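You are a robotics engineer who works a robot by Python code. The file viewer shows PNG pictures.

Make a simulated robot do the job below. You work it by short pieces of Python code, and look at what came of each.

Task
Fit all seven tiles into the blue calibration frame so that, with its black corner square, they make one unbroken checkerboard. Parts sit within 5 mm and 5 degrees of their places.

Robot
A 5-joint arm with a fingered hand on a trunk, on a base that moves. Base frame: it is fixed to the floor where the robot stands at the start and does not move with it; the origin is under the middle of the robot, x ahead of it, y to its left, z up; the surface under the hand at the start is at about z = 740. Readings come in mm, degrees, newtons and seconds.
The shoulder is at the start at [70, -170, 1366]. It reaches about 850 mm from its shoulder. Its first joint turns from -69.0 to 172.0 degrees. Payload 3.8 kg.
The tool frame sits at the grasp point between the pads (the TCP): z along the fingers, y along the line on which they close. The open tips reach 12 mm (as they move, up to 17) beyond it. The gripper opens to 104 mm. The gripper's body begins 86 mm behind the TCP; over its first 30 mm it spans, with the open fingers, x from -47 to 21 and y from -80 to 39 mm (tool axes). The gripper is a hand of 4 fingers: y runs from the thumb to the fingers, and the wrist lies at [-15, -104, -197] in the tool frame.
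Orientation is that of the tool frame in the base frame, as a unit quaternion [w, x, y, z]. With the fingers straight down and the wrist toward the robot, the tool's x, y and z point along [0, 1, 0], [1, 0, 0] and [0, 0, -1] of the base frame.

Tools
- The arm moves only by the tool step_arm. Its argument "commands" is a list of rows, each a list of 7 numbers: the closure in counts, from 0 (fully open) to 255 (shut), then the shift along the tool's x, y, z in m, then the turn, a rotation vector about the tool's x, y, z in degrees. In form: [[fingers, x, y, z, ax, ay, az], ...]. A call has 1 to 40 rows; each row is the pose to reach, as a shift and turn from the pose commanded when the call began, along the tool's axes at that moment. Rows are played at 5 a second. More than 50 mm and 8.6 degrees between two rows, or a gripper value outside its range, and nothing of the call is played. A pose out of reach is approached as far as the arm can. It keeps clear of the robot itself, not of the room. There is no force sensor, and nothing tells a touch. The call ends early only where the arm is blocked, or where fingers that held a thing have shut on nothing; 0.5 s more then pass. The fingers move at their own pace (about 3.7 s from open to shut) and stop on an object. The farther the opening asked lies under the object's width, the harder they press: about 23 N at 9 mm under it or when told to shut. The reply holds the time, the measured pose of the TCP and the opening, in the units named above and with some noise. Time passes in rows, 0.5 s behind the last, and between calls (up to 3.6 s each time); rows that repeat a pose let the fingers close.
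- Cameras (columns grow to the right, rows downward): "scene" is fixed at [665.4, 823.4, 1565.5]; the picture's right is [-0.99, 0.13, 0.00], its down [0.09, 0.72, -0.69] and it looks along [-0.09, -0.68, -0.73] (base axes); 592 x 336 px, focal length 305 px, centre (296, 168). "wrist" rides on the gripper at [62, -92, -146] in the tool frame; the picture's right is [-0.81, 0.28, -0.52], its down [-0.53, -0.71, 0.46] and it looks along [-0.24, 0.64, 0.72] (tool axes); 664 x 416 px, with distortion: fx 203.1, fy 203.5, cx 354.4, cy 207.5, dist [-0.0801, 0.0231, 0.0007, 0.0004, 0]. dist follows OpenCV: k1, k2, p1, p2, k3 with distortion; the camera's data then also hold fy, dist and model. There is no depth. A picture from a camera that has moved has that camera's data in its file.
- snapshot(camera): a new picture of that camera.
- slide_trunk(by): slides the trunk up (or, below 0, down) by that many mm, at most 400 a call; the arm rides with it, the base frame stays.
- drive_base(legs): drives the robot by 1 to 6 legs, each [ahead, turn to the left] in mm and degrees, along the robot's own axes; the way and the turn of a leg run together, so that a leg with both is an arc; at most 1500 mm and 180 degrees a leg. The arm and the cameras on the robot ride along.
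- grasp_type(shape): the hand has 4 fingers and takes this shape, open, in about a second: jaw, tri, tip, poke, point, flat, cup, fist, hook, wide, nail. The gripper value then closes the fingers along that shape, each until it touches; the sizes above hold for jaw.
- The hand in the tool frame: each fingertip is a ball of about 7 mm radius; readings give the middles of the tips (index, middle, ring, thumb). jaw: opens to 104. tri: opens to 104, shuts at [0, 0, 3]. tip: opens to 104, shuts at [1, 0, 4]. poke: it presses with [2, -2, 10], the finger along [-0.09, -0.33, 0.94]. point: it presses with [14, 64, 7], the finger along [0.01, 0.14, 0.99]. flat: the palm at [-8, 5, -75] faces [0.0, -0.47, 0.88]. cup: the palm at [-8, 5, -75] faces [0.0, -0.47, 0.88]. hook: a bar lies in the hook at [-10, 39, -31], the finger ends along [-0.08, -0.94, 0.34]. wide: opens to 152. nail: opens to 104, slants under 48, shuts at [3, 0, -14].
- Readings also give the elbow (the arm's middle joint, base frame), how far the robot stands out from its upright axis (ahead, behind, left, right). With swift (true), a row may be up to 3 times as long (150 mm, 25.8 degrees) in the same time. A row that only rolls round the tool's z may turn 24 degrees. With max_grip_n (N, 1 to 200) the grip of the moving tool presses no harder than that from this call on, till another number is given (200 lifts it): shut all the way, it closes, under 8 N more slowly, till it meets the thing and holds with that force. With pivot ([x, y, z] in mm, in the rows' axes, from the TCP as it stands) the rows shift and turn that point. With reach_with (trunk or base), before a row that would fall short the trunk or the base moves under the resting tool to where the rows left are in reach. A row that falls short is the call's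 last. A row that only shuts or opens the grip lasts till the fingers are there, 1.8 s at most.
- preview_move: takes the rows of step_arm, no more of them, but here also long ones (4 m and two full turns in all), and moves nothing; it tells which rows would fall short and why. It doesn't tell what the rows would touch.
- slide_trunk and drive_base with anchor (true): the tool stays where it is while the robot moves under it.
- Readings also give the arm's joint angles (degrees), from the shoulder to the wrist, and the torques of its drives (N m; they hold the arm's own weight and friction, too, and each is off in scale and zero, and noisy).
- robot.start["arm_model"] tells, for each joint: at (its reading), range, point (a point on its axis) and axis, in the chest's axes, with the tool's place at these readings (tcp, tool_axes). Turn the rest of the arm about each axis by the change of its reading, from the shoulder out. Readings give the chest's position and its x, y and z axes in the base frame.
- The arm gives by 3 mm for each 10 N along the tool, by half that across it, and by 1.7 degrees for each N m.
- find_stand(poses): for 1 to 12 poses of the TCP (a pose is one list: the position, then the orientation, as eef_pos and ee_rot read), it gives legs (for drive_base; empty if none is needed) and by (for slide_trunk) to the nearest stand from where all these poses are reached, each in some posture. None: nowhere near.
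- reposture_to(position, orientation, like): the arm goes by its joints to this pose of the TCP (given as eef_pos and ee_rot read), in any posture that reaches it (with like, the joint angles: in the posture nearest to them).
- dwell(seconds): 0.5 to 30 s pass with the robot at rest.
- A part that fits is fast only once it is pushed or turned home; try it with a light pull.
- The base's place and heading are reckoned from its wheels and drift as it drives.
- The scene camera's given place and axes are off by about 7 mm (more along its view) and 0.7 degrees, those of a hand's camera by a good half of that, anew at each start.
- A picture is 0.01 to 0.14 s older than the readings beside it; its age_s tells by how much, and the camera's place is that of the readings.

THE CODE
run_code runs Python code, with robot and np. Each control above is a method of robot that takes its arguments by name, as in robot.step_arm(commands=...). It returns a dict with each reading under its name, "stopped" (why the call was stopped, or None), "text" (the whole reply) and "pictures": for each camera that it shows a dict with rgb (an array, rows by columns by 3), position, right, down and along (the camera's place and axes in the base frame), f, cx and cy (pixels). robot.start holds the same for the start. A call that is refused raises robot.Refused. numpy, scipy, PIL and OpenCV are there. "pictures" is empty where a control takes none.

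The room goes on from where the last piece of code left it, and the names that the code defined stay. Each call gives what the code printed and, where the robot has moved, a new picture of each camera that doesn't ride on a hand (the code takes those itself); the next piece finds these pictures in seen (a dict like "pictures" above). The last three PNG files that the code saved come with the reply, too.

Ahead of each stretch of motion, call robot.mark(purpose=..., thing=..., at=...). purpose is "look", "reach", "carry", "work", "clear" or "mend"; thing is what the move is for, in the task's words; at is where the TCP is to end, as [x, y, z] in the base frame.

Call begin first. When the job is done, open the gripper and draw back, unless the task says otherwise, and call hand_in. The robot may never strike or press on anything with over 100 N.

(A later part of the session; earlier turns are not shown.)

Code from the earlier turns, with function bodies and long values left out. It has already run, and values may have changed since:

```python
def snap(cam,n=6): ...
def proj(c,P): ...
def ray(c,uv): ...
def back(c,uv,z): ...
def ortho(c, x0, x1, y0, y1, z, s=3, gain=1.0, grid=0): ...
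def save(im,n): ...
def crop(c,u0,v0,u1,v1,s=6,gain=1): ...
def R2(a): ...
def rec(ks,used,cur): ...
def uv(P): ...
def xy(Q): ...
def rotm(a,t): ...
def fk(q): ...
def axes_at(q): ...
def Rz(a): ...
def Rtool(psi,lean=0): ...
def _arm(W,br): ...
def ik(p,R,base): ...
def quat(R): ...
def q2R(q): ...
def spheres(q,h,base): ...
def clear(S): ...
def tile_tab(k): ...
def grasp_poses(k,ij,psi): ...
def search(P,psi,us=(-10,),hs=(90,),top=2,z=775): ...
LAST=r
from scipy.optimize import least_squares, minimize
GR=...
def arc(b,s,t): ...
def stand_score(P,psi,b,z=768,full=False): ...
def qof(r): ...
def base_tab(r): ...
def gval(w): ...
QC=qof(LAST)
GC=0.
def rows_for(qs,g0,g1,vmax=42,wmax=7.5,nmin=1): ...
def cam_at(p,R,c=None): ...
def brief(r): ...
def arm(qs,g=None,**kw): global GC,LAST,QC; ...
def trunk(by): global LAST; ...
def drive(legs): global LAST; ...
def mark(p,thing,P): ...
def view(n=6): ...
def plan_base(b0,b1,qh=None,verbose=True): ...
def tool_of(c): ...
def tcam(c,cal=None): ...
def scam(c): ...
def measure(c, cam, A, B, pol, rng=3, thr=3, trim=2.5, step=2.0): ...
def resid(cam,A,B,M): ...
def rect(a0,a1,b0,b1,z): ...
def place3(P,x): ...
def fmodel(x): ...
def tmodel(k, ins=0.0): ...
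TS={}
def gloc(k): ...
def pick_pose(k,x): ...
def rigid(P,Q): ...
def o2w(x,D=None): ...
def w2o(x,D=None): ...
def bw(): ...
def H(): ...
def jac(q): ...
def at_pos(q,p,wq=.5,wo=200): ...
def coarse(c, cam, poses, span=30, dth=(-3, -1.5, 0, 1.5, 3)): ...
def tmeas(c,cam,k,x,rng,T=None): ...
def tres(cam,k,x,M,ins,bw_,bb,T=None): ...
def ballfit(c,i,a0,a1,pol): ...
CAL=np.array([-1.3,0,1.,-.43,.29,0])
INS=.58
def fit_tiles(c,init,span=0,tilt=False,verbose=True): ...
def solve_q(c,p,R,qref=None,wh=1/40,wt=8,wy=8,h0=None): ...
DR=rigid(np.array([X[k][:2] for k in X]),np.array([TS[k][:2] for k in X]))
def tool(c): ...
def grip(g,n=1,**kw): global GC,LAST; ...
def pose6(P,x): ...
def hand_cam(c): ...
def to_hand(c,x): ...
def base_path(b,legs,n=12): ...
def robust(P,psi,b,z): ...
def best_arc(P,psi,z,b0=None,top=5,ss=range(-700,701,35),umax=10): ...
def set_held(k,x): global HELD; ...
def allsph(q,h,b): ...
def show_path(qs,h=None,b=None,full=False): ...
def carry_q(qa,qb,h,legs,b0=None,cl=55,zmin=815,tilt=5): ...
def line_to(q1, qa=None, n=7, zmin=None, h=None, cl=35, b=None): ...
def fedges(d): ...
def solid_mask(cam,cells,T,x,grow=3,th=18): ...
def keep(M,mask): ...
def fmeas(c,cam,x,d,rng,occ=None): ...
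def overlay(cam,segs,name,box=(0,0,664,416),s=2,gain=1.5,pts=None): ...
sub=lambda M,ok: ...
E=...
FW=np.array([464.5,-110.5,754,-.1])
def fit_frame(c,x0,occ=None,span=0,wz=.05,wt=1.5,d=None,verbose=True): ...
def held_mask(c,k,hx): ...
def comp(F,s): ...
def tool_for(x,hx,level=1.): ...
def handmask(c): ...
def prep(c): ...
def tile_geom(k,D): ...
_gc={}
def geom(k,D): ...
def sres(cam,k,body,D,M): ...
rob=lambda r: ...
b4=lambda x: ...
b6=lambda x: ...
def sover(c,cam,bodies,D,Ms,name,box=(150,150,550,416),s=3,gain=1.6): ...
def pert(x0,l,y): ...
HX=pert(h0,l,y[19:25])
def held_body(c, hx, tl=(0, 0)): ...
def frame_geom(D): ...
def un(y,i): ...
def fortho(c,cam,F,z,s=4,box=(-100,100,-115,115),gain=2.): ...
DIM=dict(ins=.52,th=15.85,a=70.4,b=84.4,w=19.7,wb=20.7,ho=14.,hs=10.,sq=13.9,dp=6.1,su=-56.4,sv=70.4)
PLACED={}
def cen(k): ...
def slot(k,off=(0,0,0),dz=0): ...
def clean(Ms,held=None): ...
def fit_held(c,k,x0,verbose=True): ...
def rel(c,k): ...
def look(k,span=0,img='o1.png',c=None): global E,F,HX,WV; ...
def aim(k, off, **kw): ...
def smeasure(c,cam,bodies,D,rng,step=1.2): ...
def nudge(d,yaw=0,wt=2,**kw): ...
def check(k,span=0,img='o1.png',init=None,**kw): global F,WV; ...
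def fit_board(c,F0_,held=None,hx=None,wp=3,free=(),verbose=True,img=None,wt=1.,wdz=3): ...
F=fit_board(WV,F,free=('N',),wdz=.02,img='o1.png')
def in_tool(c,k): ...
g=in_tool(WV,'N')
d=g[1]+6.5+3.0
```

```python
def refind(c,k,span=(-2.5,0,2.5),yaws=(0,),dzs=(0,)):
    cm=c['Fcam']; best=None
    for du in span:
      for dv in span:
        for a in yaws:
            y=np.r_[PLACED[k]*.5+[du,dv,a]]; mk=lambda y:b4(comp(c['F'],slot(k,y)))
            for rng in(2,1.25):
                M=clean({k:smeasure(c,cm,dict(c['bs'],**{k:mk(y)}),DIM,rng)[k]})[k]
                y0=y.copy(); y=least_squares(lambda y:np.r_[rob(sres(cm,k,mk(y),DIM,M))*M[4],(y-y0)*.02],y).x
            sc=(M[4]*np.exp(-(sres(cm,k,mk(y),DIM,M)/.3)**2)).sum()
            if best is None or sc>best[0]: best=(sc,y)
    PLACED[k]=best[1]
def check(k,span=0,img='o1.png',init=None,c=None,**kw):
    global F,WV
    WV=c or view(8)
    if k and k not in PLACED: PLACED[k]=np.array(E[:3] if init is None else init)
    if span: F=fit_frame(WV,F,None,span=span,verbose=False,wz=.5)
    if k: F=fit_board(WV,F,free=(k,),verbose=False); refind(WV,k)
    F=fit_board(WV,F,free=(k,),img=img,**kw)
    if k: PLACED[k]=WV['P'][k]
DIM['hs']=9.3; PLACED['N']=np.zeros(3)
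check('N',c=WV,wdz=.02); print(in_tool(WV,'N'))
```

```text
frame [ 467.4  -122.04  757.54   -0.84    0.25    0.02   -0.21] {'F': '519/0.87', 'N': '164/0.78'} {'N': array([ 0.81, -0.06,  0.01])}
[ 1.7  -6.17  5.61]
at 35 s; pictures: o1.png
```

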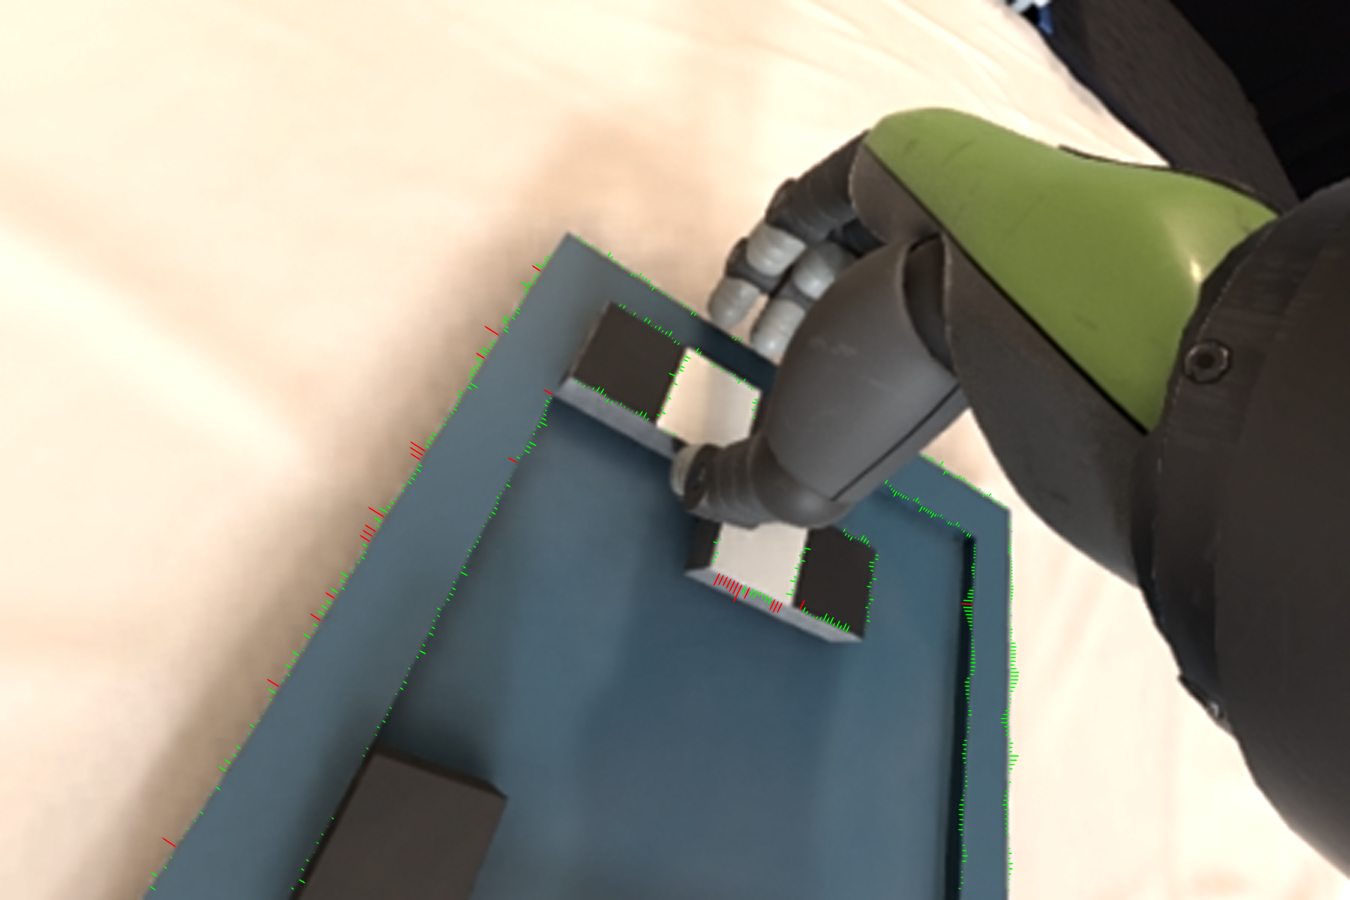

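```python
DIM.update(a=70.42,b=84.42,w=19.7,wb=20.7,su=-56.4,sv=70.4,hs=10.); _gc.clear()
check('N',c=WV,wdz=.02,img=None)
def drift_from_frame():
    global DR
    t=FW[3]-F[3]; DR=np.r_[FW[:2]-R2(t)@F[:2],t]; print('drift',DR,'base',bw())
FW=np.array([464.5,-110.5,756,0.]); drift_from_frame()
P,psi=pick_pose('L',TS['L']); print(P,psi); o=best_arc(P,psi,766)
```

```text
frame [ 467.49 -122.58  756.72   -0.84    0.25    0.02   -0.07] {'F': '529/0.88', 'N': '164/0.78'} {'N': array([0.73, 0.48, 0.01])}
drift [-4.75  5.17  0.84] base [-98.9  319.88  48.89]
[530.99 696.57] 73.42811650762656
leg 70 48.1 -> [-79. 385.  97.] robust 1.20 score 1.20 [-51.  71.  69.   7.  90.] 1277 box 91 slope 0.357
leg 70 51.1 -> [-81. 385. 100.] robust 1.20 score 1.20 [-49.  67.  63.  10.  88.] 1293 box 105 slope 0.280
leg 105 48.1 -> [-69. 417.  97.] robust 1.20 score 1.20 [-49.  65.  67.   8.  83.] 1306 box 97 slope 0.256
leg 35 54.1 -> [-91. 353. 103.] robust 1.20 score 1.20 [-50.  69.  59.  12.  92.] 1279 box 113 slope 0.334
leg 70 54.1 -> [-83. 385. 103.] robust 1.20 score 1.20 [-48.  63.  58.  13.  86.] 1308 box 121 slope 0.254
at 35 s; pictures: none, as the robot has not moved
```

```python
for k in 'LUVITY':
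    print(k,'pick'); best_arc(*pick_pose(k,TS[k]),766,ss=[0],top=2)
    print(k,'place'); best_arc(*grasp_poses(k,*GR[k][:2])[1],768,ss=[0],top=2)
```

```text
L pick
leg 0 60.1 -> [-99. 320. 109.] robust 1.20 score 1.20 [-49.  67.  50.  17.  95.] 1275 box 136 slope 0.309
leg 0 57.1 -> [-99. 320. 106.] robust 1.18 score 1.20 [-51.  71.  55.  15.  97.] 1262 box 122 slope 0.350
L place
leg 0 -23.9 -> [-99. 320.  25.] robust 1.20 score 1.20 [  8.  36.  61. -81. 106.] 1337 box 141 slope -0.109
leg 0 -26.9 -> [-99. 320.  22.] robust 1.06 score 1.20 [  8.  36.  70. -90. 103.] 1293 box 141 slope -0.097
U pick
leg 0 21.1 -> [-99. 320.  70.] robust 1.12 score 1.20 [-51.  72. 111. -36.  91.] 1250 box 90 slope 0.194
leg 0 24.1 -> [-99. 320.  73.] robust 0.64 score 1.20 [-47.  62. 105. -32.  82.] 1287 box 91 slope 0.097
U place
leg 0 -29.9 -> [-99. 320.  19.] robust 1.16 score 1.20 [ 10.  37.  53. -72.  99.] 1343 box 228 slope -0.119
leg 0 -32.9 -> [-99. 320.  16.] robust 1.14 score 1.20 [ 11.  37.  62. -80.  96.] 1305 box 228 slope -0.103
V pick
V place
leg 0 -11.9 -> [-99. 320.  37.] robust 1.20 score 1.20 [-46.  61.  51.  15.  90.] 1314 box 347 slope 0.234
leg 0 -14.9 -> [-99. 320.  34.] robust 1.20 score 1.20 [-48.  65.  57.  11.  91.] 1299 box 347 slope 0.253
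I pick
leg 0 24.1 -> [-99. 320.  73.] robust 0.94 score 1.05 [-23.  38. 106. -62.  69.] 1298 box 173 slope -0.084
leg 0 21.1 -> [-99. 320.  70.] robust 0.92 score 1.02 [-20.  35. 106. -64.  63.] 1290 box 178 slope -0.082
I place
T pick
leg 0 30.1 -> [-99. 320.  79.] robust 0.43 score 0.78 [ 36.  42.  34. -60.  64.] 1221 box 165 slope -0.116
leg 0 27.1 -> [-99. 320.  76.] robust 0.23 score 0.83 [ 37.  41.  45. -70.  61.] 1173 box 149 slope -0.066
T place
leg 0 -8.9 -> [-99. 320.  40.] robust 1.05 score 1.15 [-52.  72.  47.  19. 104.] 1240 box 314 slope 0.414
leg 0 -11.9 -> [-99. 320.  37.] robust 0.96 score 1.05 [-53.  76.  51.  17. 106.] 1229 box 314 slope 0.524
Y pick
leg 0 30.1 -> [-99. 320.  79.] robust 0.95 score 1.20 [ 16.  34.  54. -93. 118.] 1319 box 169 slope -0.097
leg 0 33.1 -> [-99. 320.  82.] robust 0.57 score 1.02 [ 18.  33.  41. -82. 120.] 1360 box 169 slope -0.139
Y place
at 35 s; pictures: none, as the robot has not moved
```

```python
NAME={'N':'N-shaped tile','L':'L-shaped tile','U':'U-shaped tile','V':'small corner tile','I':'straight tile','T':'T-shaped tile','Y':'Y-shaped tile'}
def transit(P,psi,z,legs,lift=52,g=None,hov=50,dry=False,**kw):
    b1=base_path(bw(),legs)[-1]; f=stand_score(P,psi,b1,z,True); print('stand',b1.round(),f)
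    h=max(H()+lift,f[2]+hov); assert h<1485
    qc=carry_q(QC,f[1],h,legs,**kw); qs=line_to(qc,h=h); cl,lo=show_path(qs,h=h); assert cl>25 and lo>785
    assert min(clear(allsph(QC,hh,bw())) for hh in np.linspace(H(),h,5))>20
    if dry: return
    if h-H()>1: trunk(h-H())
    arm(qs,g); drive(legs)
def reach(P,psi,z,g=None):
    f=stand_score(P,psi,bw(),z,True); print(bw(),f); assert f[0]>.3 and H()-f[2]>25
    qs=line_to(f[1]); cl,lo=show_path(qs); assert cl>25 and lo>780
    arm(qs,g)
ZG=2.4
def see_pick(k,span=30,img='o1.png'):
    global WV,XP,DR
    WV=view(6); ks=[j for j in TS if j not in PLACED]; prep(WV)
    XP=fit_tiles(WV,{j:np.r_[w2o(TS[j])[:2],764,w2o(TS[j])[3]] for j in ks},span=span,tilt=len(ks)>2)
    x=XP[k]; t=TS[k][3]-x[3]; DR=np.r_[TS[k][:2]-R2(t)@x[:2],t]
    P,psi=pick_pose(k,x); tl=tool(WV); e=WV['tool'][1].T@np.r_[P-tl[:2],0]; ey=(psi-.7-tl[3]+180)%360-180
    print('drift',DR,'| tile off the hand x,y',e[:2],'yaw %.1f'%ey,'below %.1f'%(tl[2]-x[2]),'tilt',tl[4:])
    if img: overlay(tcam(WV),[(*[place3(t,XP[j]) for t in tmodel(j,INS)[:2]],(0,255,0)) for j in XP],img)
    return P,psi-.7,x[2],np.r_[e[:2],ey]
P,psi=pick_pose('L',TS['L'])
mark('clear',NAME['N'],[530,-82,824]); trunk(52)
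mark('reach',NAME['L'],[*w2o([*P,0])[:2],766])
transit(P,psi,766,[(0,60)],lift=0,g=gval(46))
reach(P,psi,766)
P,psi,z,e=see_pick('L')
```

```text
t 35.9 stop None | tcp uvz [529.3 -81.2 823.5] psi -1.5 tilt [-1.46 -1.12] w 41.9 q [-52.4  66.1  53.3   6.6 105.8] h 1345.4 base [-89.6 315.5  48.1]
stand [-99. 319. 109.] (1.2, array([-49.45,  67.21,  50.42,  17.32,  95.21]), np.float64(1274.1751671455038), np.float64(135.37359258373786), np.float64(0.3080644435003903))
carry [-51.  58. 112. -41.  85.] [ 232. -424.  815.] psi -33.0
rows 10 box clear 41 lowest 802 tilt 5
t 39.0 stop None | tcp uvz [381.8 205.6 816.7] psi 15.7 tilt [ 0.66 -5.29] w 45.4 q [-52.4  59.3 112.  -40.5  86.6] h 1345.5 base [-89.8 315.7  48. ]
t 41.9 stop None | tcp uvz [254.6 656.1 817.9] psi 73.9 tilt [ 0.65 -5.28] w 45.4 q [-52.6  59.6 112.3 -40.7  86.9] h 1345.6 base [-89.8 316.1 106.1]
[-99.21 319.87 106.93] (1.2, array([-50.34,  69.69,  53.69,  15.55,  96.25]), np.float64(1266.1203721269083), np.float64(126.56342403532136), np.float64(0.35685911909791074))
rows 9 box clear 109 lowest 803 tilt 4
t 44.1 stop None | tcp uvz [545.  686.  846.9] psi 72.9 tilt [ 0.21 -0.44] w 45.4 q [-51.   70.4  53.9  15.8  97. ] h 1345.6 base [-89.7 315.9 106.1]
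med res 0.054 tilt [ 0.16 -0.49] {'T': (array([688.05, 677.84, 764.86, -98.4 ]), 124), 'L': (array([575.14, 676.27, 764.86, 162.18]), 77), 'Y': (array([ 568.21,  602.37,  764.86, -146.28]), 100), 'V': (array([522.35, 486.8 , 764.86, -15.47]), 0), 'I': (array([401.87, 552.17, 764.86, -64.99]), 0), 'U': (array([ 462.02,  421.88,  764.86, -134.11]), 0)}
drift [-7.3   1.41  1.25] | tile off the hand x,y [-8.29 -1.82] yaw -1.4 below 82.0 tilt [ 0.18 -0.34]
at 44 s; pictures: scene, o1.png
```

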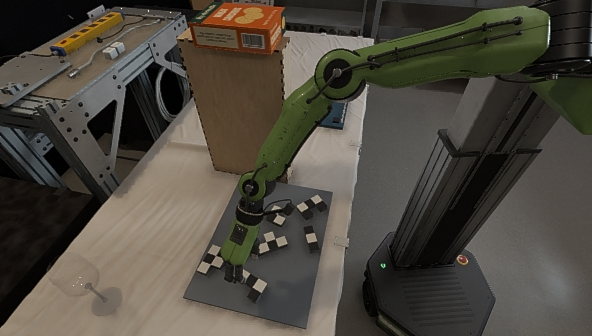

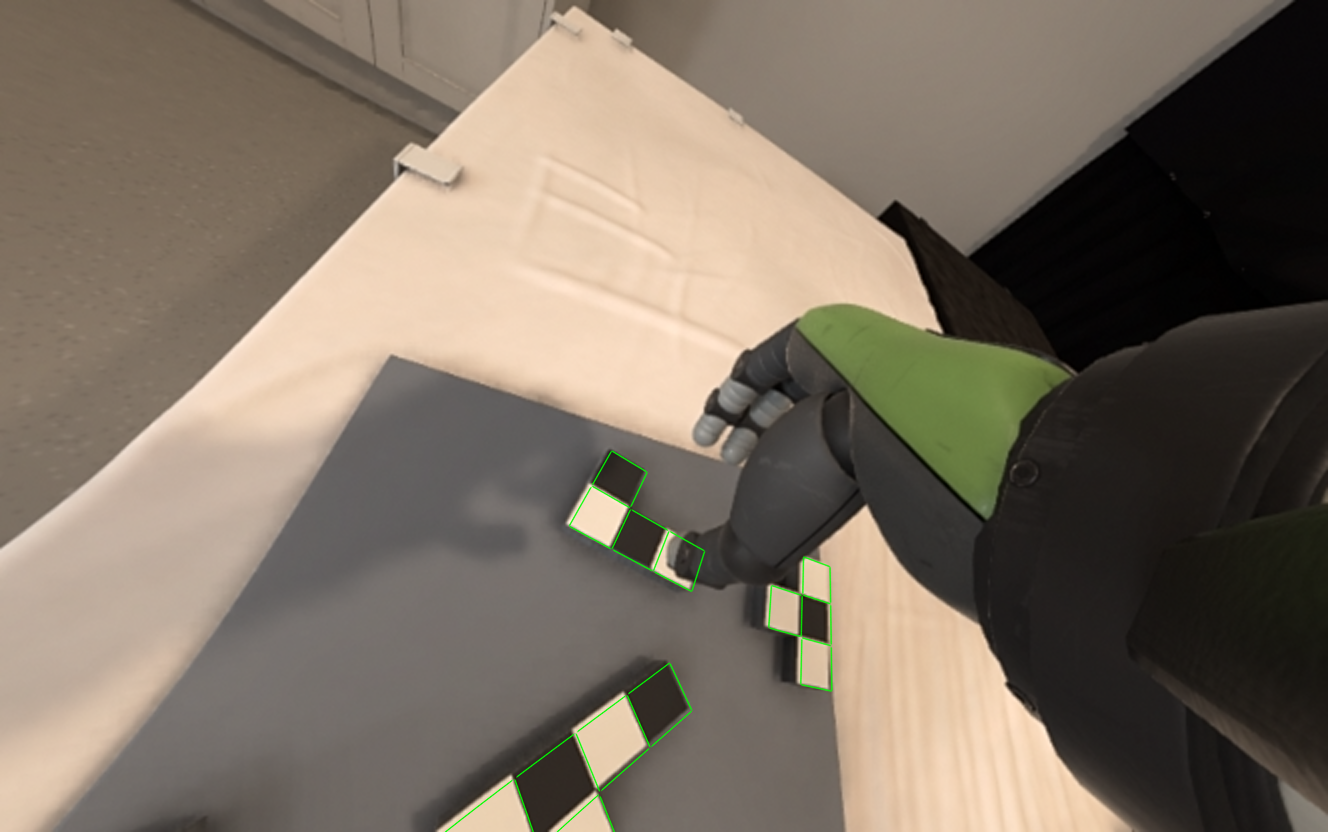

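```python
FW=o2w(F); print(FW,QC,qof(LAST)); QC=qof(LAST)
def trunk(by):
    global LAST,QC
    LAST=robot.slide_trunk(by=float(by)); brief(LAST); QC=qof(LAST)
    if LAST['stopped']: print(LAST['text']); raise RuntimeError('stopped')
    return LAST
_drive=drive
def drive(legs):
    global QC
    r=_drive(legs); QC=qof(r); return r
def descend(k,P,psi,z,e,tol=(1.6,2.5,2.5)):
    mark('reach',NAME[k],[*P,z+ZG])
    if (np.abs(e)>tol).any() or np.abs(tool(WV)[4:]).max()>1:
        q,dh=solve_q(WV,[*P,z+ZG],Rtool(psi),wy=2,wh=1/200); assert dh<-18; arm([q],nmin=2,vmax=15)
        P,psi,z,e=see_pick(k,span=4,img=None); assert (np.abs(e)<np.array(tol)+.8).all()
    trunk(z+ZG-tool(WV)[2])
    return see_pick(k,span=4)
def take(k,force=12):
    global HX,WV
    x=XP[k]; h=to_hand(WV,x); l=np.r_[gloc(k)[0],0]; g=pose6(l,h)
    grip(255,max_grip_n=force)
    WV=view(6); HX=fit_held(WV,k,pert(h,l,np.r_[0,-.7-g[1],0,0,0,0])); set_held(k,HX); save(crop(WV,230,150,450,350,5,1.6),'o2.png')
P,psi,z,e=descend('L',P,psi,z,e)
take('L')
```

```text
[ 462.74 -110.97  756.72    0.4 ] [-50.34  69.69  53.69  15.55  96.25] [-51.   70.4  53.9  15.8  97. ]
q [-50.49  69.77  52.6   15.92  97.24] dq [ 0.51 -0.63 -1.3   0.12  0.24] trunk -79.2 left over mm [ 0. -0. -0.] deg [0. 0. 0.]
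t 45.1 stop None | tcp uvz [555.1 680.3 846.4] psi 71.4 tilt [-0.03  0.25] w 45.4 q [-50.2  69.5  52.3  16.1  96.9] h 1345.6 base [-89.7 316.  106.1]
med res 0.055 tilt [ 0.17 -0.25] {'T': (array([689.41, 677.66, 765.61, -98.45]), 98), 'L': (array([576.81, 676.34, 765.61, 162.04]), 92), 'Y': (array([ 569.7 ,  602.35,  765.61, -146.37]), 105), 'V': (array([524.37, 486.87, 765.61, -15.87]), 0), 'I': (array([404.35, 553.09, 765.61, -65.39]), 0), 'U': (array([ 463.59,  422.38,  765.61, -134.51]), 0)}
drift [-7.29 -0.07  1.39] | tile off the hand x,y [1.91 0.05] yaw 0.0 below 81.4 tilt [-0.22  0.25]
t 46.5 stop None | tcp uvz [554.  679.6 766.9] psi 71.4 tilt [-0.14  0.29] w 45.4 q [-50.1  69.4  52.3  16.   96.7] h 1266.6 base [-89.8 317.5 106.1]
med res 0.047 tilt [ 0.21 -0.14] {'T': (array([686.64, 676.74, 765.73, -98.28]), 90), 'L': (array([574.18, 675.12, 765.73, 162.06]), 71), 'Y': (array([ 567.23,  601.38,  765.73, -146.37]), 66), 'V': (array([523.58, 485.07, 765.73, -16.01]), 0), 'I': (array([403.72, 551.58, 765.73, -65.53]), 0), 'U': (array([ 462.63,  420.72,  765.73, -134.65]), 0)}
drift [-4.94  1.41  1.37] | tile off the hand x,y [2.5  0.38] yaw -0.0 below 3.0 tilt [-0.21  0.22]
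t 48.5 stop None | tcp uvz [554.1 679.7 766.5] psi 71.4 tilt [-0.03  0.25] w 22.3 q [-50.1  69.3  52.3  16.1  96.7] h 1266.6 base [-89.6 317.7 106.1]
[[7.4, 17.1, 3.9], [-8.4, 16.3, 3.8], [-25.3, -6.7, -60.1], [0.5, -20.9, 3.0]]
held: grip pt [ 2.95 -0.13  3.21] change [ 0.43  0.57  0.26 -0.49 -0.01  2.07] n 122 fit 0.88 sd [0.06 0.13 0.2  0.11 0.16 0.08]
at 48 s; pictures: scene, o1.png, o2.png
```

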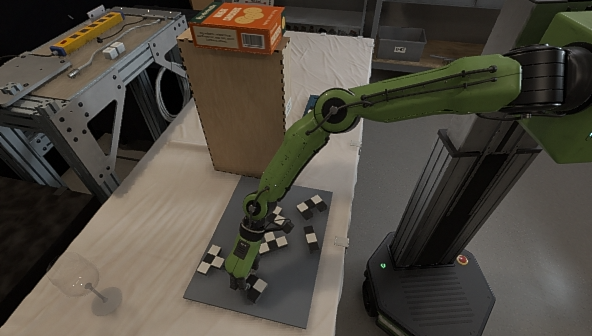

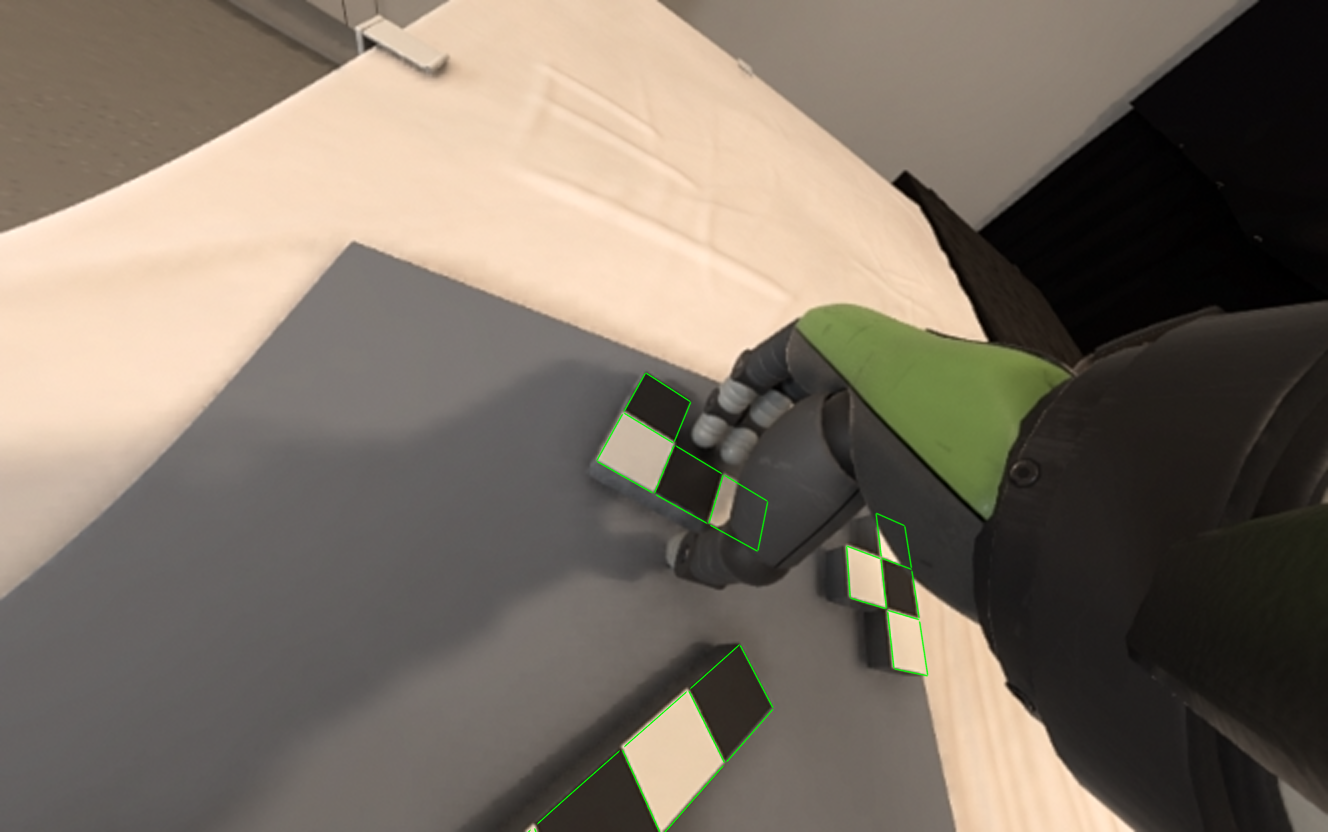

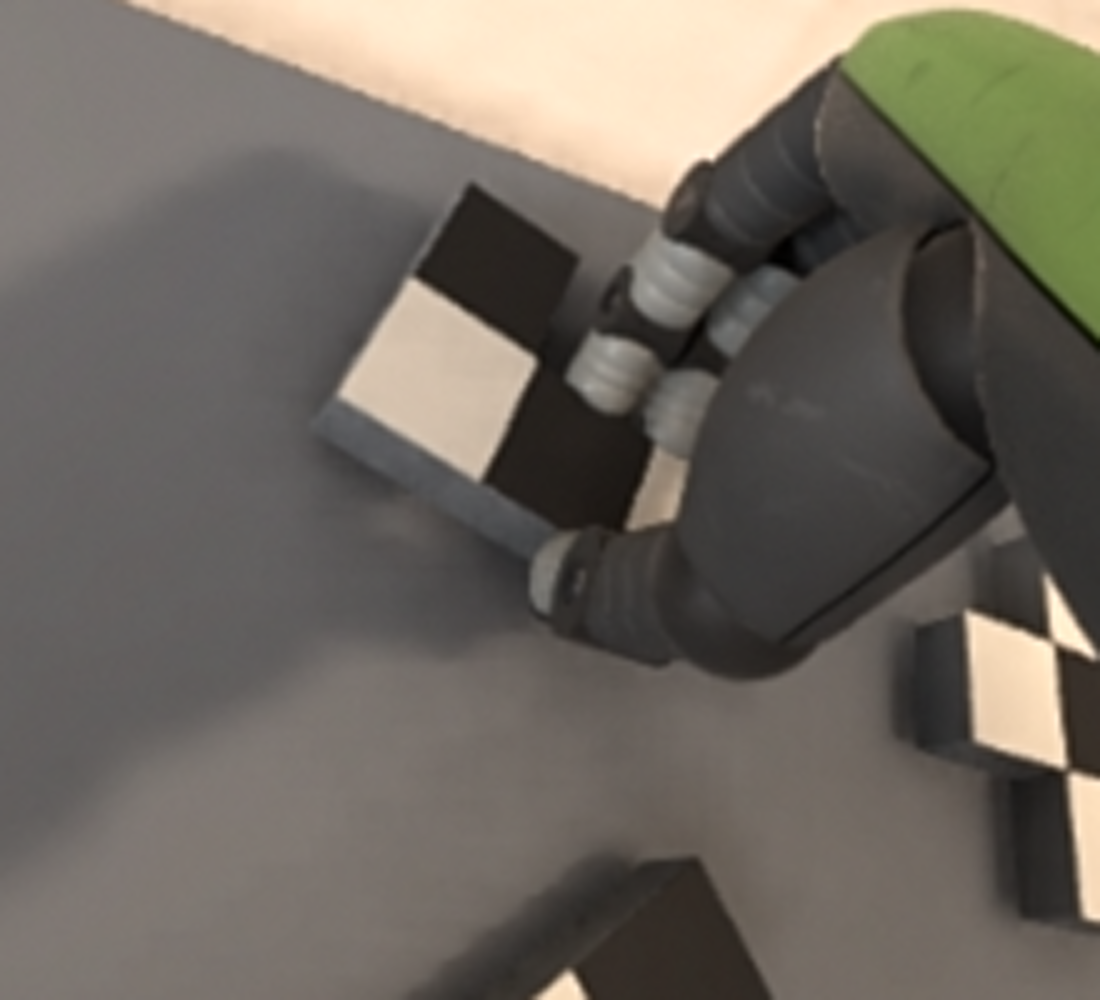

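```python
def place_target(k,off=(0,0,0)):
    p,R=tool_for(comp(FW,slot(k,off)),HX); return p,np.degrees(np.arctan2(R[1,1],R[0,1]))
pp,ppsi=place_target('L'); print(pp,ppsi,bw())
o=best_arc(pp[:2],ppsi,pp[2],ss=[0],top=3); legs=[(0,o[0][2]-1)]
f=stand_score(pp[:2],ppsi,arc(bw(),*legs[0]),pp[2],True); print(f)
mark('carry',NAME['L'],[*w2o([*pp[:2],0])[:2],pp[2]])
trunk(f[2]+55-H())
WV=view(6); HX=fit_held(WV,'L',HX); set_held('L',HX); save(crop(WV,230,150,450,350,5,1.6),'o2.png')
transit(pp[:2],ppsi,pp[2],legs,lift=0,dry=True)
```

```text
[454.28 -41.25 769.93] -88.18354876710532 [-102.08  316.93  107.45]
leg 0 -82.5 -> [-102.  317.   25.] robust 1.20 score 1.20 [  6.  36.  63. -82. 105.] 1337 box 144 slope -0.108
leg 0 -85.5 -> [-102.  317.   22.] robust 1.08 score 1.20 [  7.  36.  73. -90. 102.] 1293 box 144 slope -0.097
leg 0 -79.5 -> [-102.  317.   28.] robust 0.99 score 1.20 [  6.  35.  53. -74. 108.] 1373 box 144 slope -0.122
(1.2, array([  6.25,  35.92,  66.33, -84.57, 104.27]), np.float64(1323.7300427141886), np.float64(143.5716188446161), np.float64(-0.10456840849736748))
t 50.3 stop None | tcp uvz [554.1 681.4 878.4] psi 71.4 tilt [-0.07  0.15] w 22.3 q [-50.2  69.4  52.3  16.1  96.9] h 1377.2 base [-88.3 317.5 106.1]
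held: grip pt [ 2.74 -0.21  3.16] change [-0.21 -0.08 -0.04  0.39 -1.15 -0.08] n 116 fit 0.85 sd [0.06 0.14 0.2  0.11 0.13 0.06]
stand [-101.  317.   24.] (1.2, array([  6.02,  35.88,  66.5 , -84.55, 104.41]), np.float64(1324.6011481615792), np.float64(143.5717298802197), np.float64(-0.10480738041484162))
carry [-43.  45. 108. -64. 105.] [ 199. -445.  815.] psi -73.0
rows 10 box clear 117 lowest 789 tilt 5
at 50 s; pictures: scene, o2.png
```

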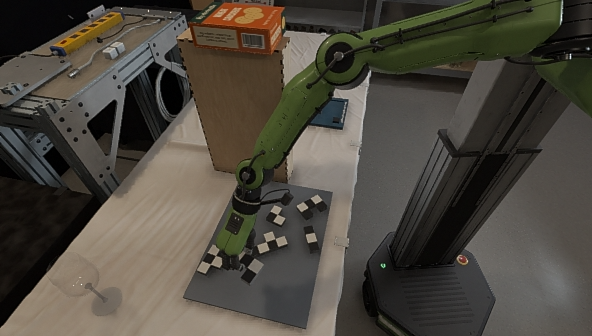

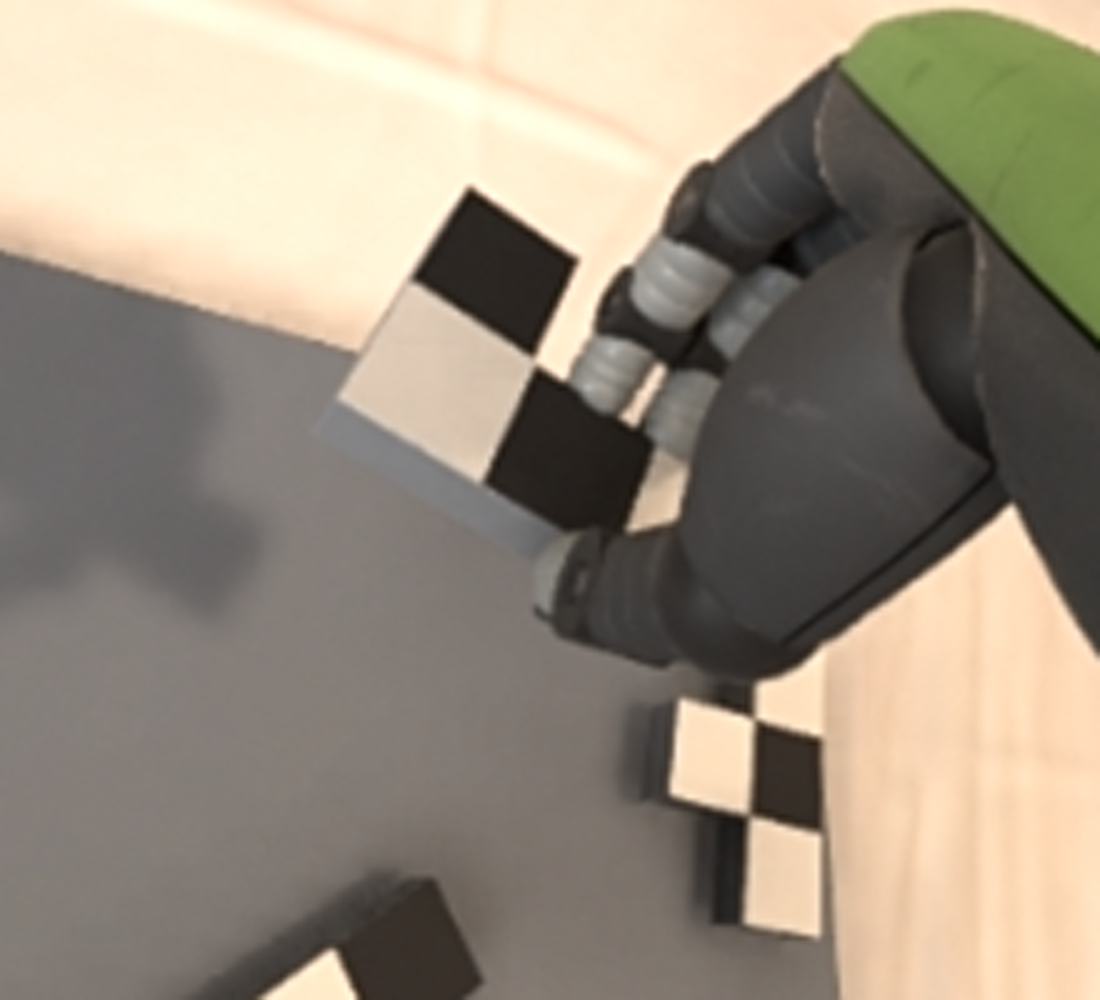

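```python
_Rtool=Rtool
def Rtool(psi,lean=0): return psi if np.ndim(psi)==2 else _Rtool(psi,lean)
def reach_place(k,off=(0,0,0)):
    global HX,WV,F
    WV=view(6); HX=fit_held(WV,k,HX); set_held(k,HX)
    p,R=tool_for(comp(FW,slot(k,off)),HX); reach(p[:2],R,p[2]); F=w2o(FW)
transit(pp[:2],ppsi,pp[2],legs,lift=0,zmin=825)
reach_place('L')
look('L',span=24)
```

```text
stand [-101.  317.   24.] (1.2, array([  6.02,  35.88,  66.5 , -84.55, 104.41]), np.float64(1324.6011481615792), np.float64(143.5717298802197), np.float64(-0.10480738041484162))
carry [-44.  46. 110. -63. 106.] [ 205. -443.  825.] psi -72.0
rows 10 box clear 116 lowest 800 tilt 5
t 52.8 stop None | tcp uvz [279.3 637.2 826.3] psi 34.5 tilt [ 1.69 -4.53] w 22.3 q [-44.7  47.1 110.6 -63.9 106.8] h 1376.4 base [-88.2 316.7 106.1]
t 56.6 stop None | tcp uvz [273.9  -9.7 827.1] psi -48.2 tilt [ 1.69 -4.7 ] w 22.4 q [-44.9  47.2 110.6 -63.5 107.1] h 1376.0 base [-89.5 316.7  23.3]
held: grip pt [ 3.04 -0.54  3.02] change [ 0.31 -0.33 -0.15  0.1  -0.16 -0.97] n 147 fit 0.88 sd [0.04 0.07 0.13 0.07 0.13 0.05]
[-101.99  315.89   24.67] (1.2, array([  5.46,  35.94,  65.56, -83.34, 106.75]), np.float64(1329.94245030138), np.float64(143.93877552839623), np.float64(-0.10703800898744954))
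rows 7 box clear 143 lowest 793 tilt 3
t 58.4 stop None | tcp uvz [458.5 -54.7 815.8] psi -90.6 tilt [1.06 0.03] w 22.7 q [  5.6  35.9  65.3 -83.1 106.8] h 1376.0 base [-89.3 316.9  23.3]
held: grip pt [ 3.14 -0.69  3.04] change [ 0.1  -0.15  0.02  0.02  0.35  0.16] n 130 fit 0.86 sd [0.06 0.13 0.19 0.11 0.16 0.07]
frame [ 468.89 -117.23  756.12   -0.12    0.13    0.      0.01] {'F': '598/0.87', 'N': '175/0.83', 'L': '128/0.87'} {'N': array([0.71, 0.43, 0.01])}
  L off its place: du -2.35 dv -8.48 yaw -1.12 | height 45.7 (lowest 45.6) tilt [ 0.23 -0.33]
at 58 s; pictures: scene, o1.png
```

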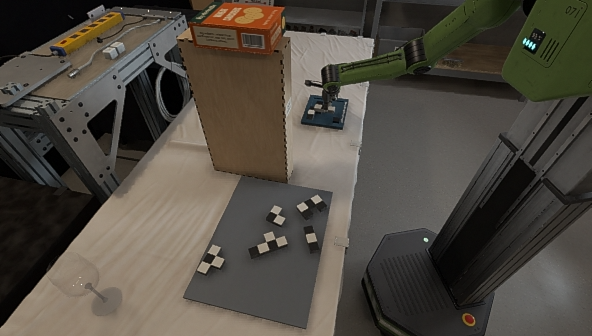

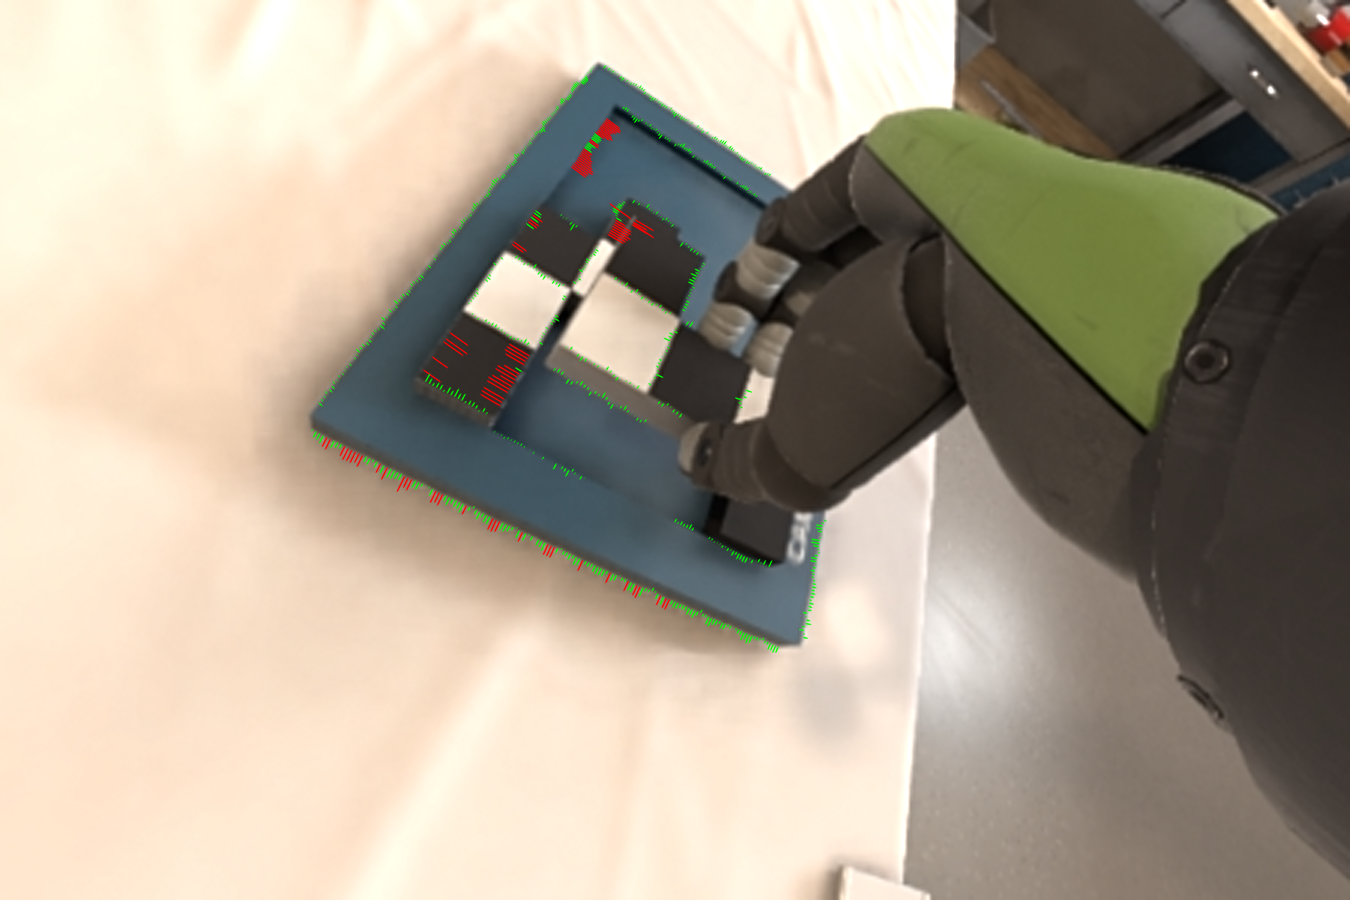

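```python
def outline(k,off):
    A,B,pol,kd,_=geom(k,DIM); A,B=A[kd==1],B[kd==1]; return place3(np.r_[A,B,(A+B)/2],slot(k,off))
def sdist(P,bx):
    d=[]
    for lo,hi in bx:
        q=np.maximum(lo[:2]-P[:,:2],P[:,:2]-hi[:2]); d.append(np.linalg.norm(np.maximum(q,0),axis=1)+np.minimum(q.max(1),0))
    return np.min(d)
def gaps(k,off):
    P=outline(k,off); fb=geom('F',DIM)[4]; g={n:sdist(P,[b]) for n,b in zip(('near','far','right','left','sq'),fb[1:])}; R,t=b4(slot(k,off))
    for j,o in PLACED.items():
        if j!=k: Rj,tj=b4(slot(j,o)); g[j]=min(sdist((P-tj)@Rj,geom(j,DIM)[4]),sdist((outline(j,o)-t)@R,geom(k,DIM)[4]))
    return {n:round(float(v),2) for n,v in g.items() if v<6}
def align(k,off,hmin=19,**kw):
    q,dh=aim(k,off,wt=3,**kw); assert -dh>hmin; arm([q],nmin=2,vmax=12)
OFF=(.45,.22,0); print(gaps('L',OFF))
align('L',OFF); look('L',span=6)
trunk(21-E[3]); look('L',span=4); print(gaps('L',E[:3]))
```

```text
{'left': 0.72, 'sq': 1.47, 'N': 0.78}
q [  5.15  36.2   69.13 -86.31 105.75] dq [-0.31  0.26  3.57 -2.97 -1.  ] trunk -58.9 left over mm [-0. -0.  0.] deg [ 0.01 -0.01  0.  ]
t 59.5 stop None | tcp uvz [461.8 -44.7 828.6] psi -89.2 tilt [0.64 0.35] w 20.8 q [  5.2  36.2  69.1 -86.4 105.5] h 1376.0 base [-89.2 316.9  23.3]
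held: grip pt [ 3.74 -0.94  2.86] change [ 0.59 -0.26 -0.17 -1.23 -0.78  1.59] n 205 fit 0.64 sd [0.03 0.07 0.11 0.09 0.1  0.05]
frame [ 469.09 -116.54  757.41   -0.07    0.15   -0.01    0.01] {'F': '613/0.87', 'N': '177/0.78', 'L': '184/0.67'} {'N': array([ 0.7 ,  0.44, -0.02])}
  L off its place: du -0.03 dv 0.10 yaw -1.41 | height 59.8 (lowest 58.9) tilt [-1.29  1.  ]
t 60.5 stop None | tcp uvz [461.2 -45.3 789.9] psi -89.2 tilt [0.64 0.35] w 20.8 q [  5.2  36.2  69.1 -86.4 105.5] h 1337.5 base [-88.8 316.7  23.3]
held: grip pt [ 3.73 -0.69  2.82] change [-0.    0.25 -0.05  0.2  -0.39 -0.2 ] n 229 fit 0.72 sd [0.02 0.05 0.1  0.07 0.08 0.03]
frame [ 469.85 -117.31  754.53   -0.08    0.13    0.01    0.03] {'F': '575/0.86', 'N': '183/0.86', 'L': '199/0.78'} {'N': array([ 0.69,  0.41, -0.  ])}
  L off its place: du -0.30 dv -0.33 yaw -1.23 | height 21.2 (lowest 20.2) tilt [-1.09  1.32]
{'left': 0.23, 'sq': 0.59, 'N': -0.5}
at 61 s; pictures: scene, o1.png
```

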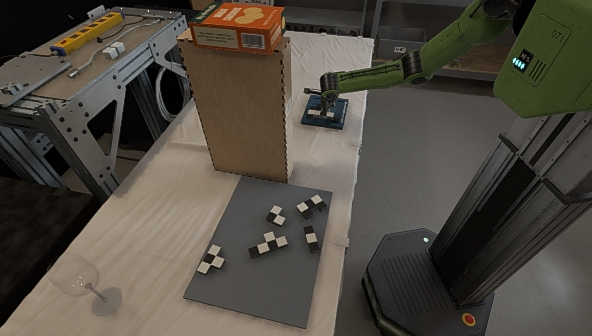

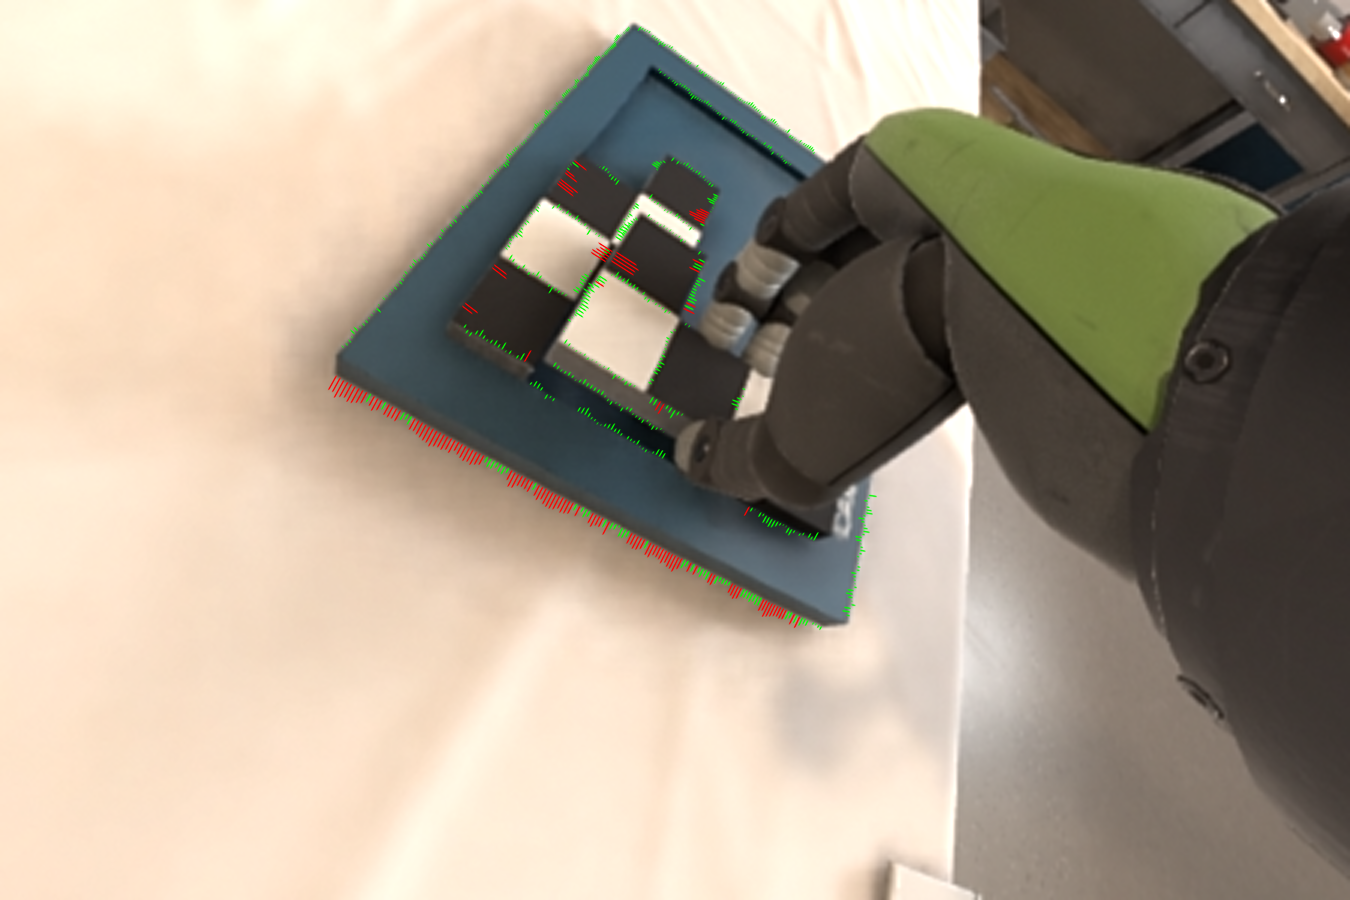

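```python
DIM['ho']=15.
def clean(Ms,held=None):
    out={}
    for k,M in Ms.items():
        A,B,pol,kd,_=geom(k,DIM); kk=kd[M[0]]
        if k=='F': ok=np.isin(kk,(4,5,6)); w=np.where(kk==6,.3,1)
        else: ok=((kk<2)|(k==held))&~((kk==1)&(pol[M[0]]==1)&(M[4]<.8))&(M[4]>.3); w=np.sqrt(M[4])
        out[k]=sub((*M[:4],M[4]*w),ok)
    return out
def arm(qs,g=None,extra={},**kw):
    global QC,GC,LAST
    g=GC if g is None else g
    rows,Qs=rows_for(qs,GC,g,**kw)
    t=robot.preview_move(commands=rows)['text']
    if not t.startswith('every'): print(t); raise RuntimeError('preview')
    LAST=robot.step_arm(commands=rows,**extra); QC=np.array(qs[-1],float); GC=g; brief(LAST)
    if LAST['stopped']: print(LAST['text']); raise RuntimeError('stopped')
    return LAST
look('L',c=WV)
q,dh=aim('L',OFF,wt=1,h0=-21,wh=.15); assert dh<-19
GC=gval(20); arm([q],nmin=2,extra=dict(max_grip_n=200)); look('L'); print(gaps('L',E[:3]),LAST['fingertips'])
```

```text
held: grip pt [ 3.74 -0.7   2.77] change [ 0.01 -0.   -0.04  0.02 -0.04 -0.01] n 228 fit 0.73 sd [0.02 0.06 0.1  0.07 0.08 0.03]
frame [ 469.89 -117.37  754.51   -0.07    0.13    0.02    0.03] {'F': '575/0.92', 'N': '166/0.88', 'L': '198/0.79'} {'N': array([ 0.68,  0.43, -0.01])}
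  L off its place: du -0.31 dv -0.27 yaw -1.22 | height 21.3 (lowest 20.2) tilt [-1.08  1.36]
q [  3.85  36.32  69.97 -84.37 106.09] dq [-1.35  0.12  0.87  2.03  0.59] trunk -18.2 left over mm [ 0.  0. -0.] deg [-0.83  0.35 -0.  ]
Traceback (most recent call last):
  File "code57", line 21, in <module>
    q,dh=aim('L',OFF,wt=1,h0=-21,wh=.15); assert dh<-19
                                                 ^^^^^^
AssertionError
at 61 s; pictures: o1.png
```

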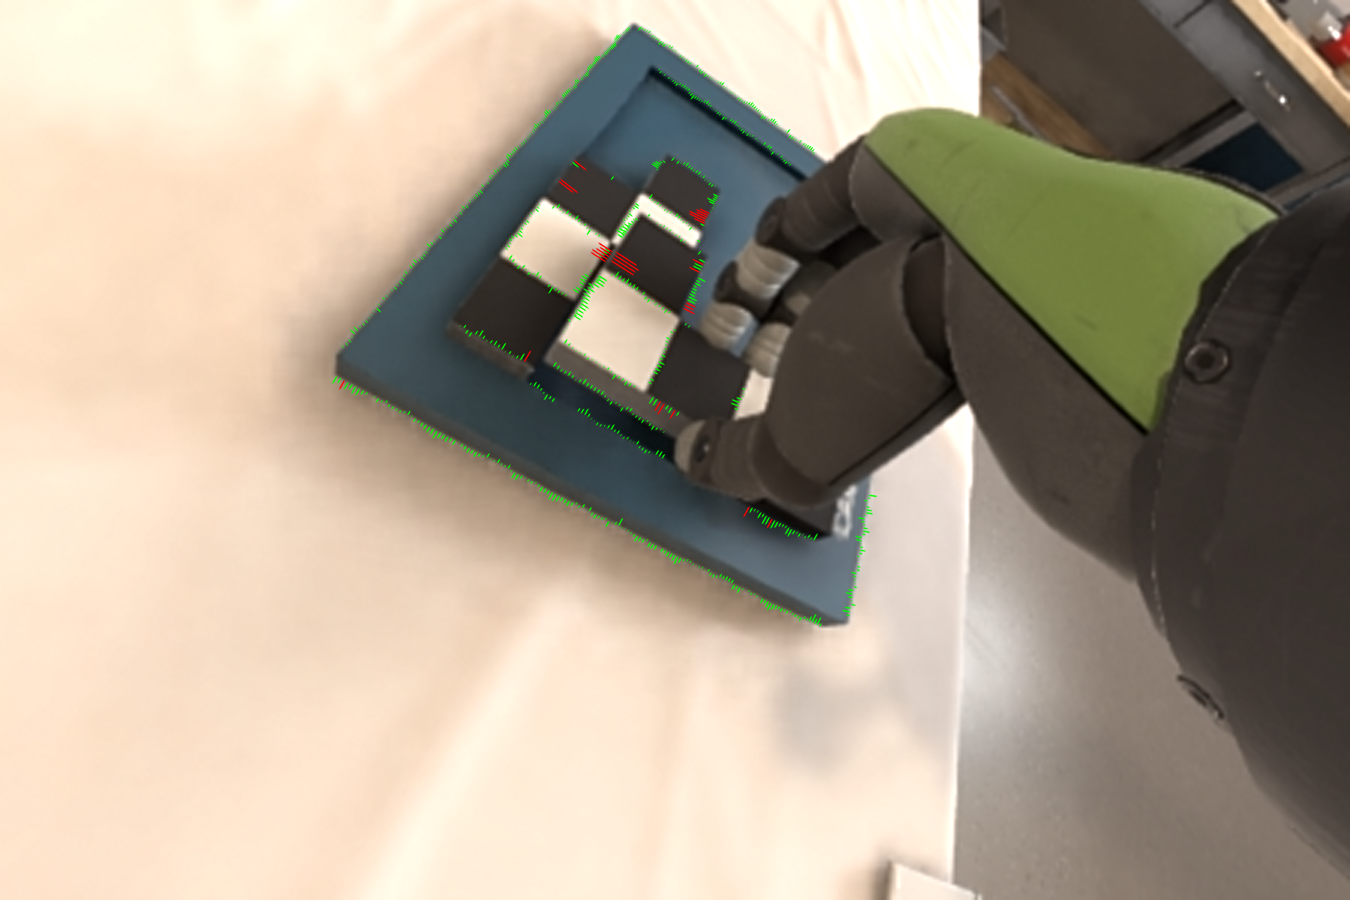

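```python
GC=255
q,dh=aim('L',OFF,wt=1,h0=-20.5,wh=1)
arm([q],nmin=2); look('L'); print(gaps('L',E[:3]),LAST['fingertips'])
```

```text
q [  3.72  36.46  70.5  -84.84 106.12] dq [-1.48  0.26  1.4   1.56  0.62] trunk -20.4 left over mm [ 0.  0. -0.] deg [-0.98  0.41 -0.  ]
t 61.2 stop None | tcp uvz [459.9 -45.2 790.3] psi -88.4 tilt [1.92 0.37] w 21.1 q [  3.8  36.4  70.5 -85.1 106.3] h 1337.6 base [-88.7 316.5  23.3]
held: grip pt [ 3.44 -0.74  2.51] change [-0.3  -0.04 -0.27  0.15 -0.46 -0.15] n 221 fit 0.78 sd [0.02 0.06 0.11 0.07 0.08 0.04]
frame [ 470.33 -116.79  755.96   -0.03    0.16    0.1     0.01] {'F': '572/0.92', 'N': '166/0.84', 'L': '191/0.77'} {'N': array([ 0.7 ,  0.45, -0.01])}
  L off its place: du -0.58 dv 0.20 yaw -0.10 | height 20.8 (lowest 20.4) tilt [-0.94  0.49]
{'left': 0.66, 'sq': 0.43, 'N': 0.7} [[8.9, 15.8, 4.3], [-9.1, 16.3, 4.3], [-25.2, -4.5, -66.4], [0.8, -21.4, 3.3]]
at 61 s; pictures: scene, o1.png
```

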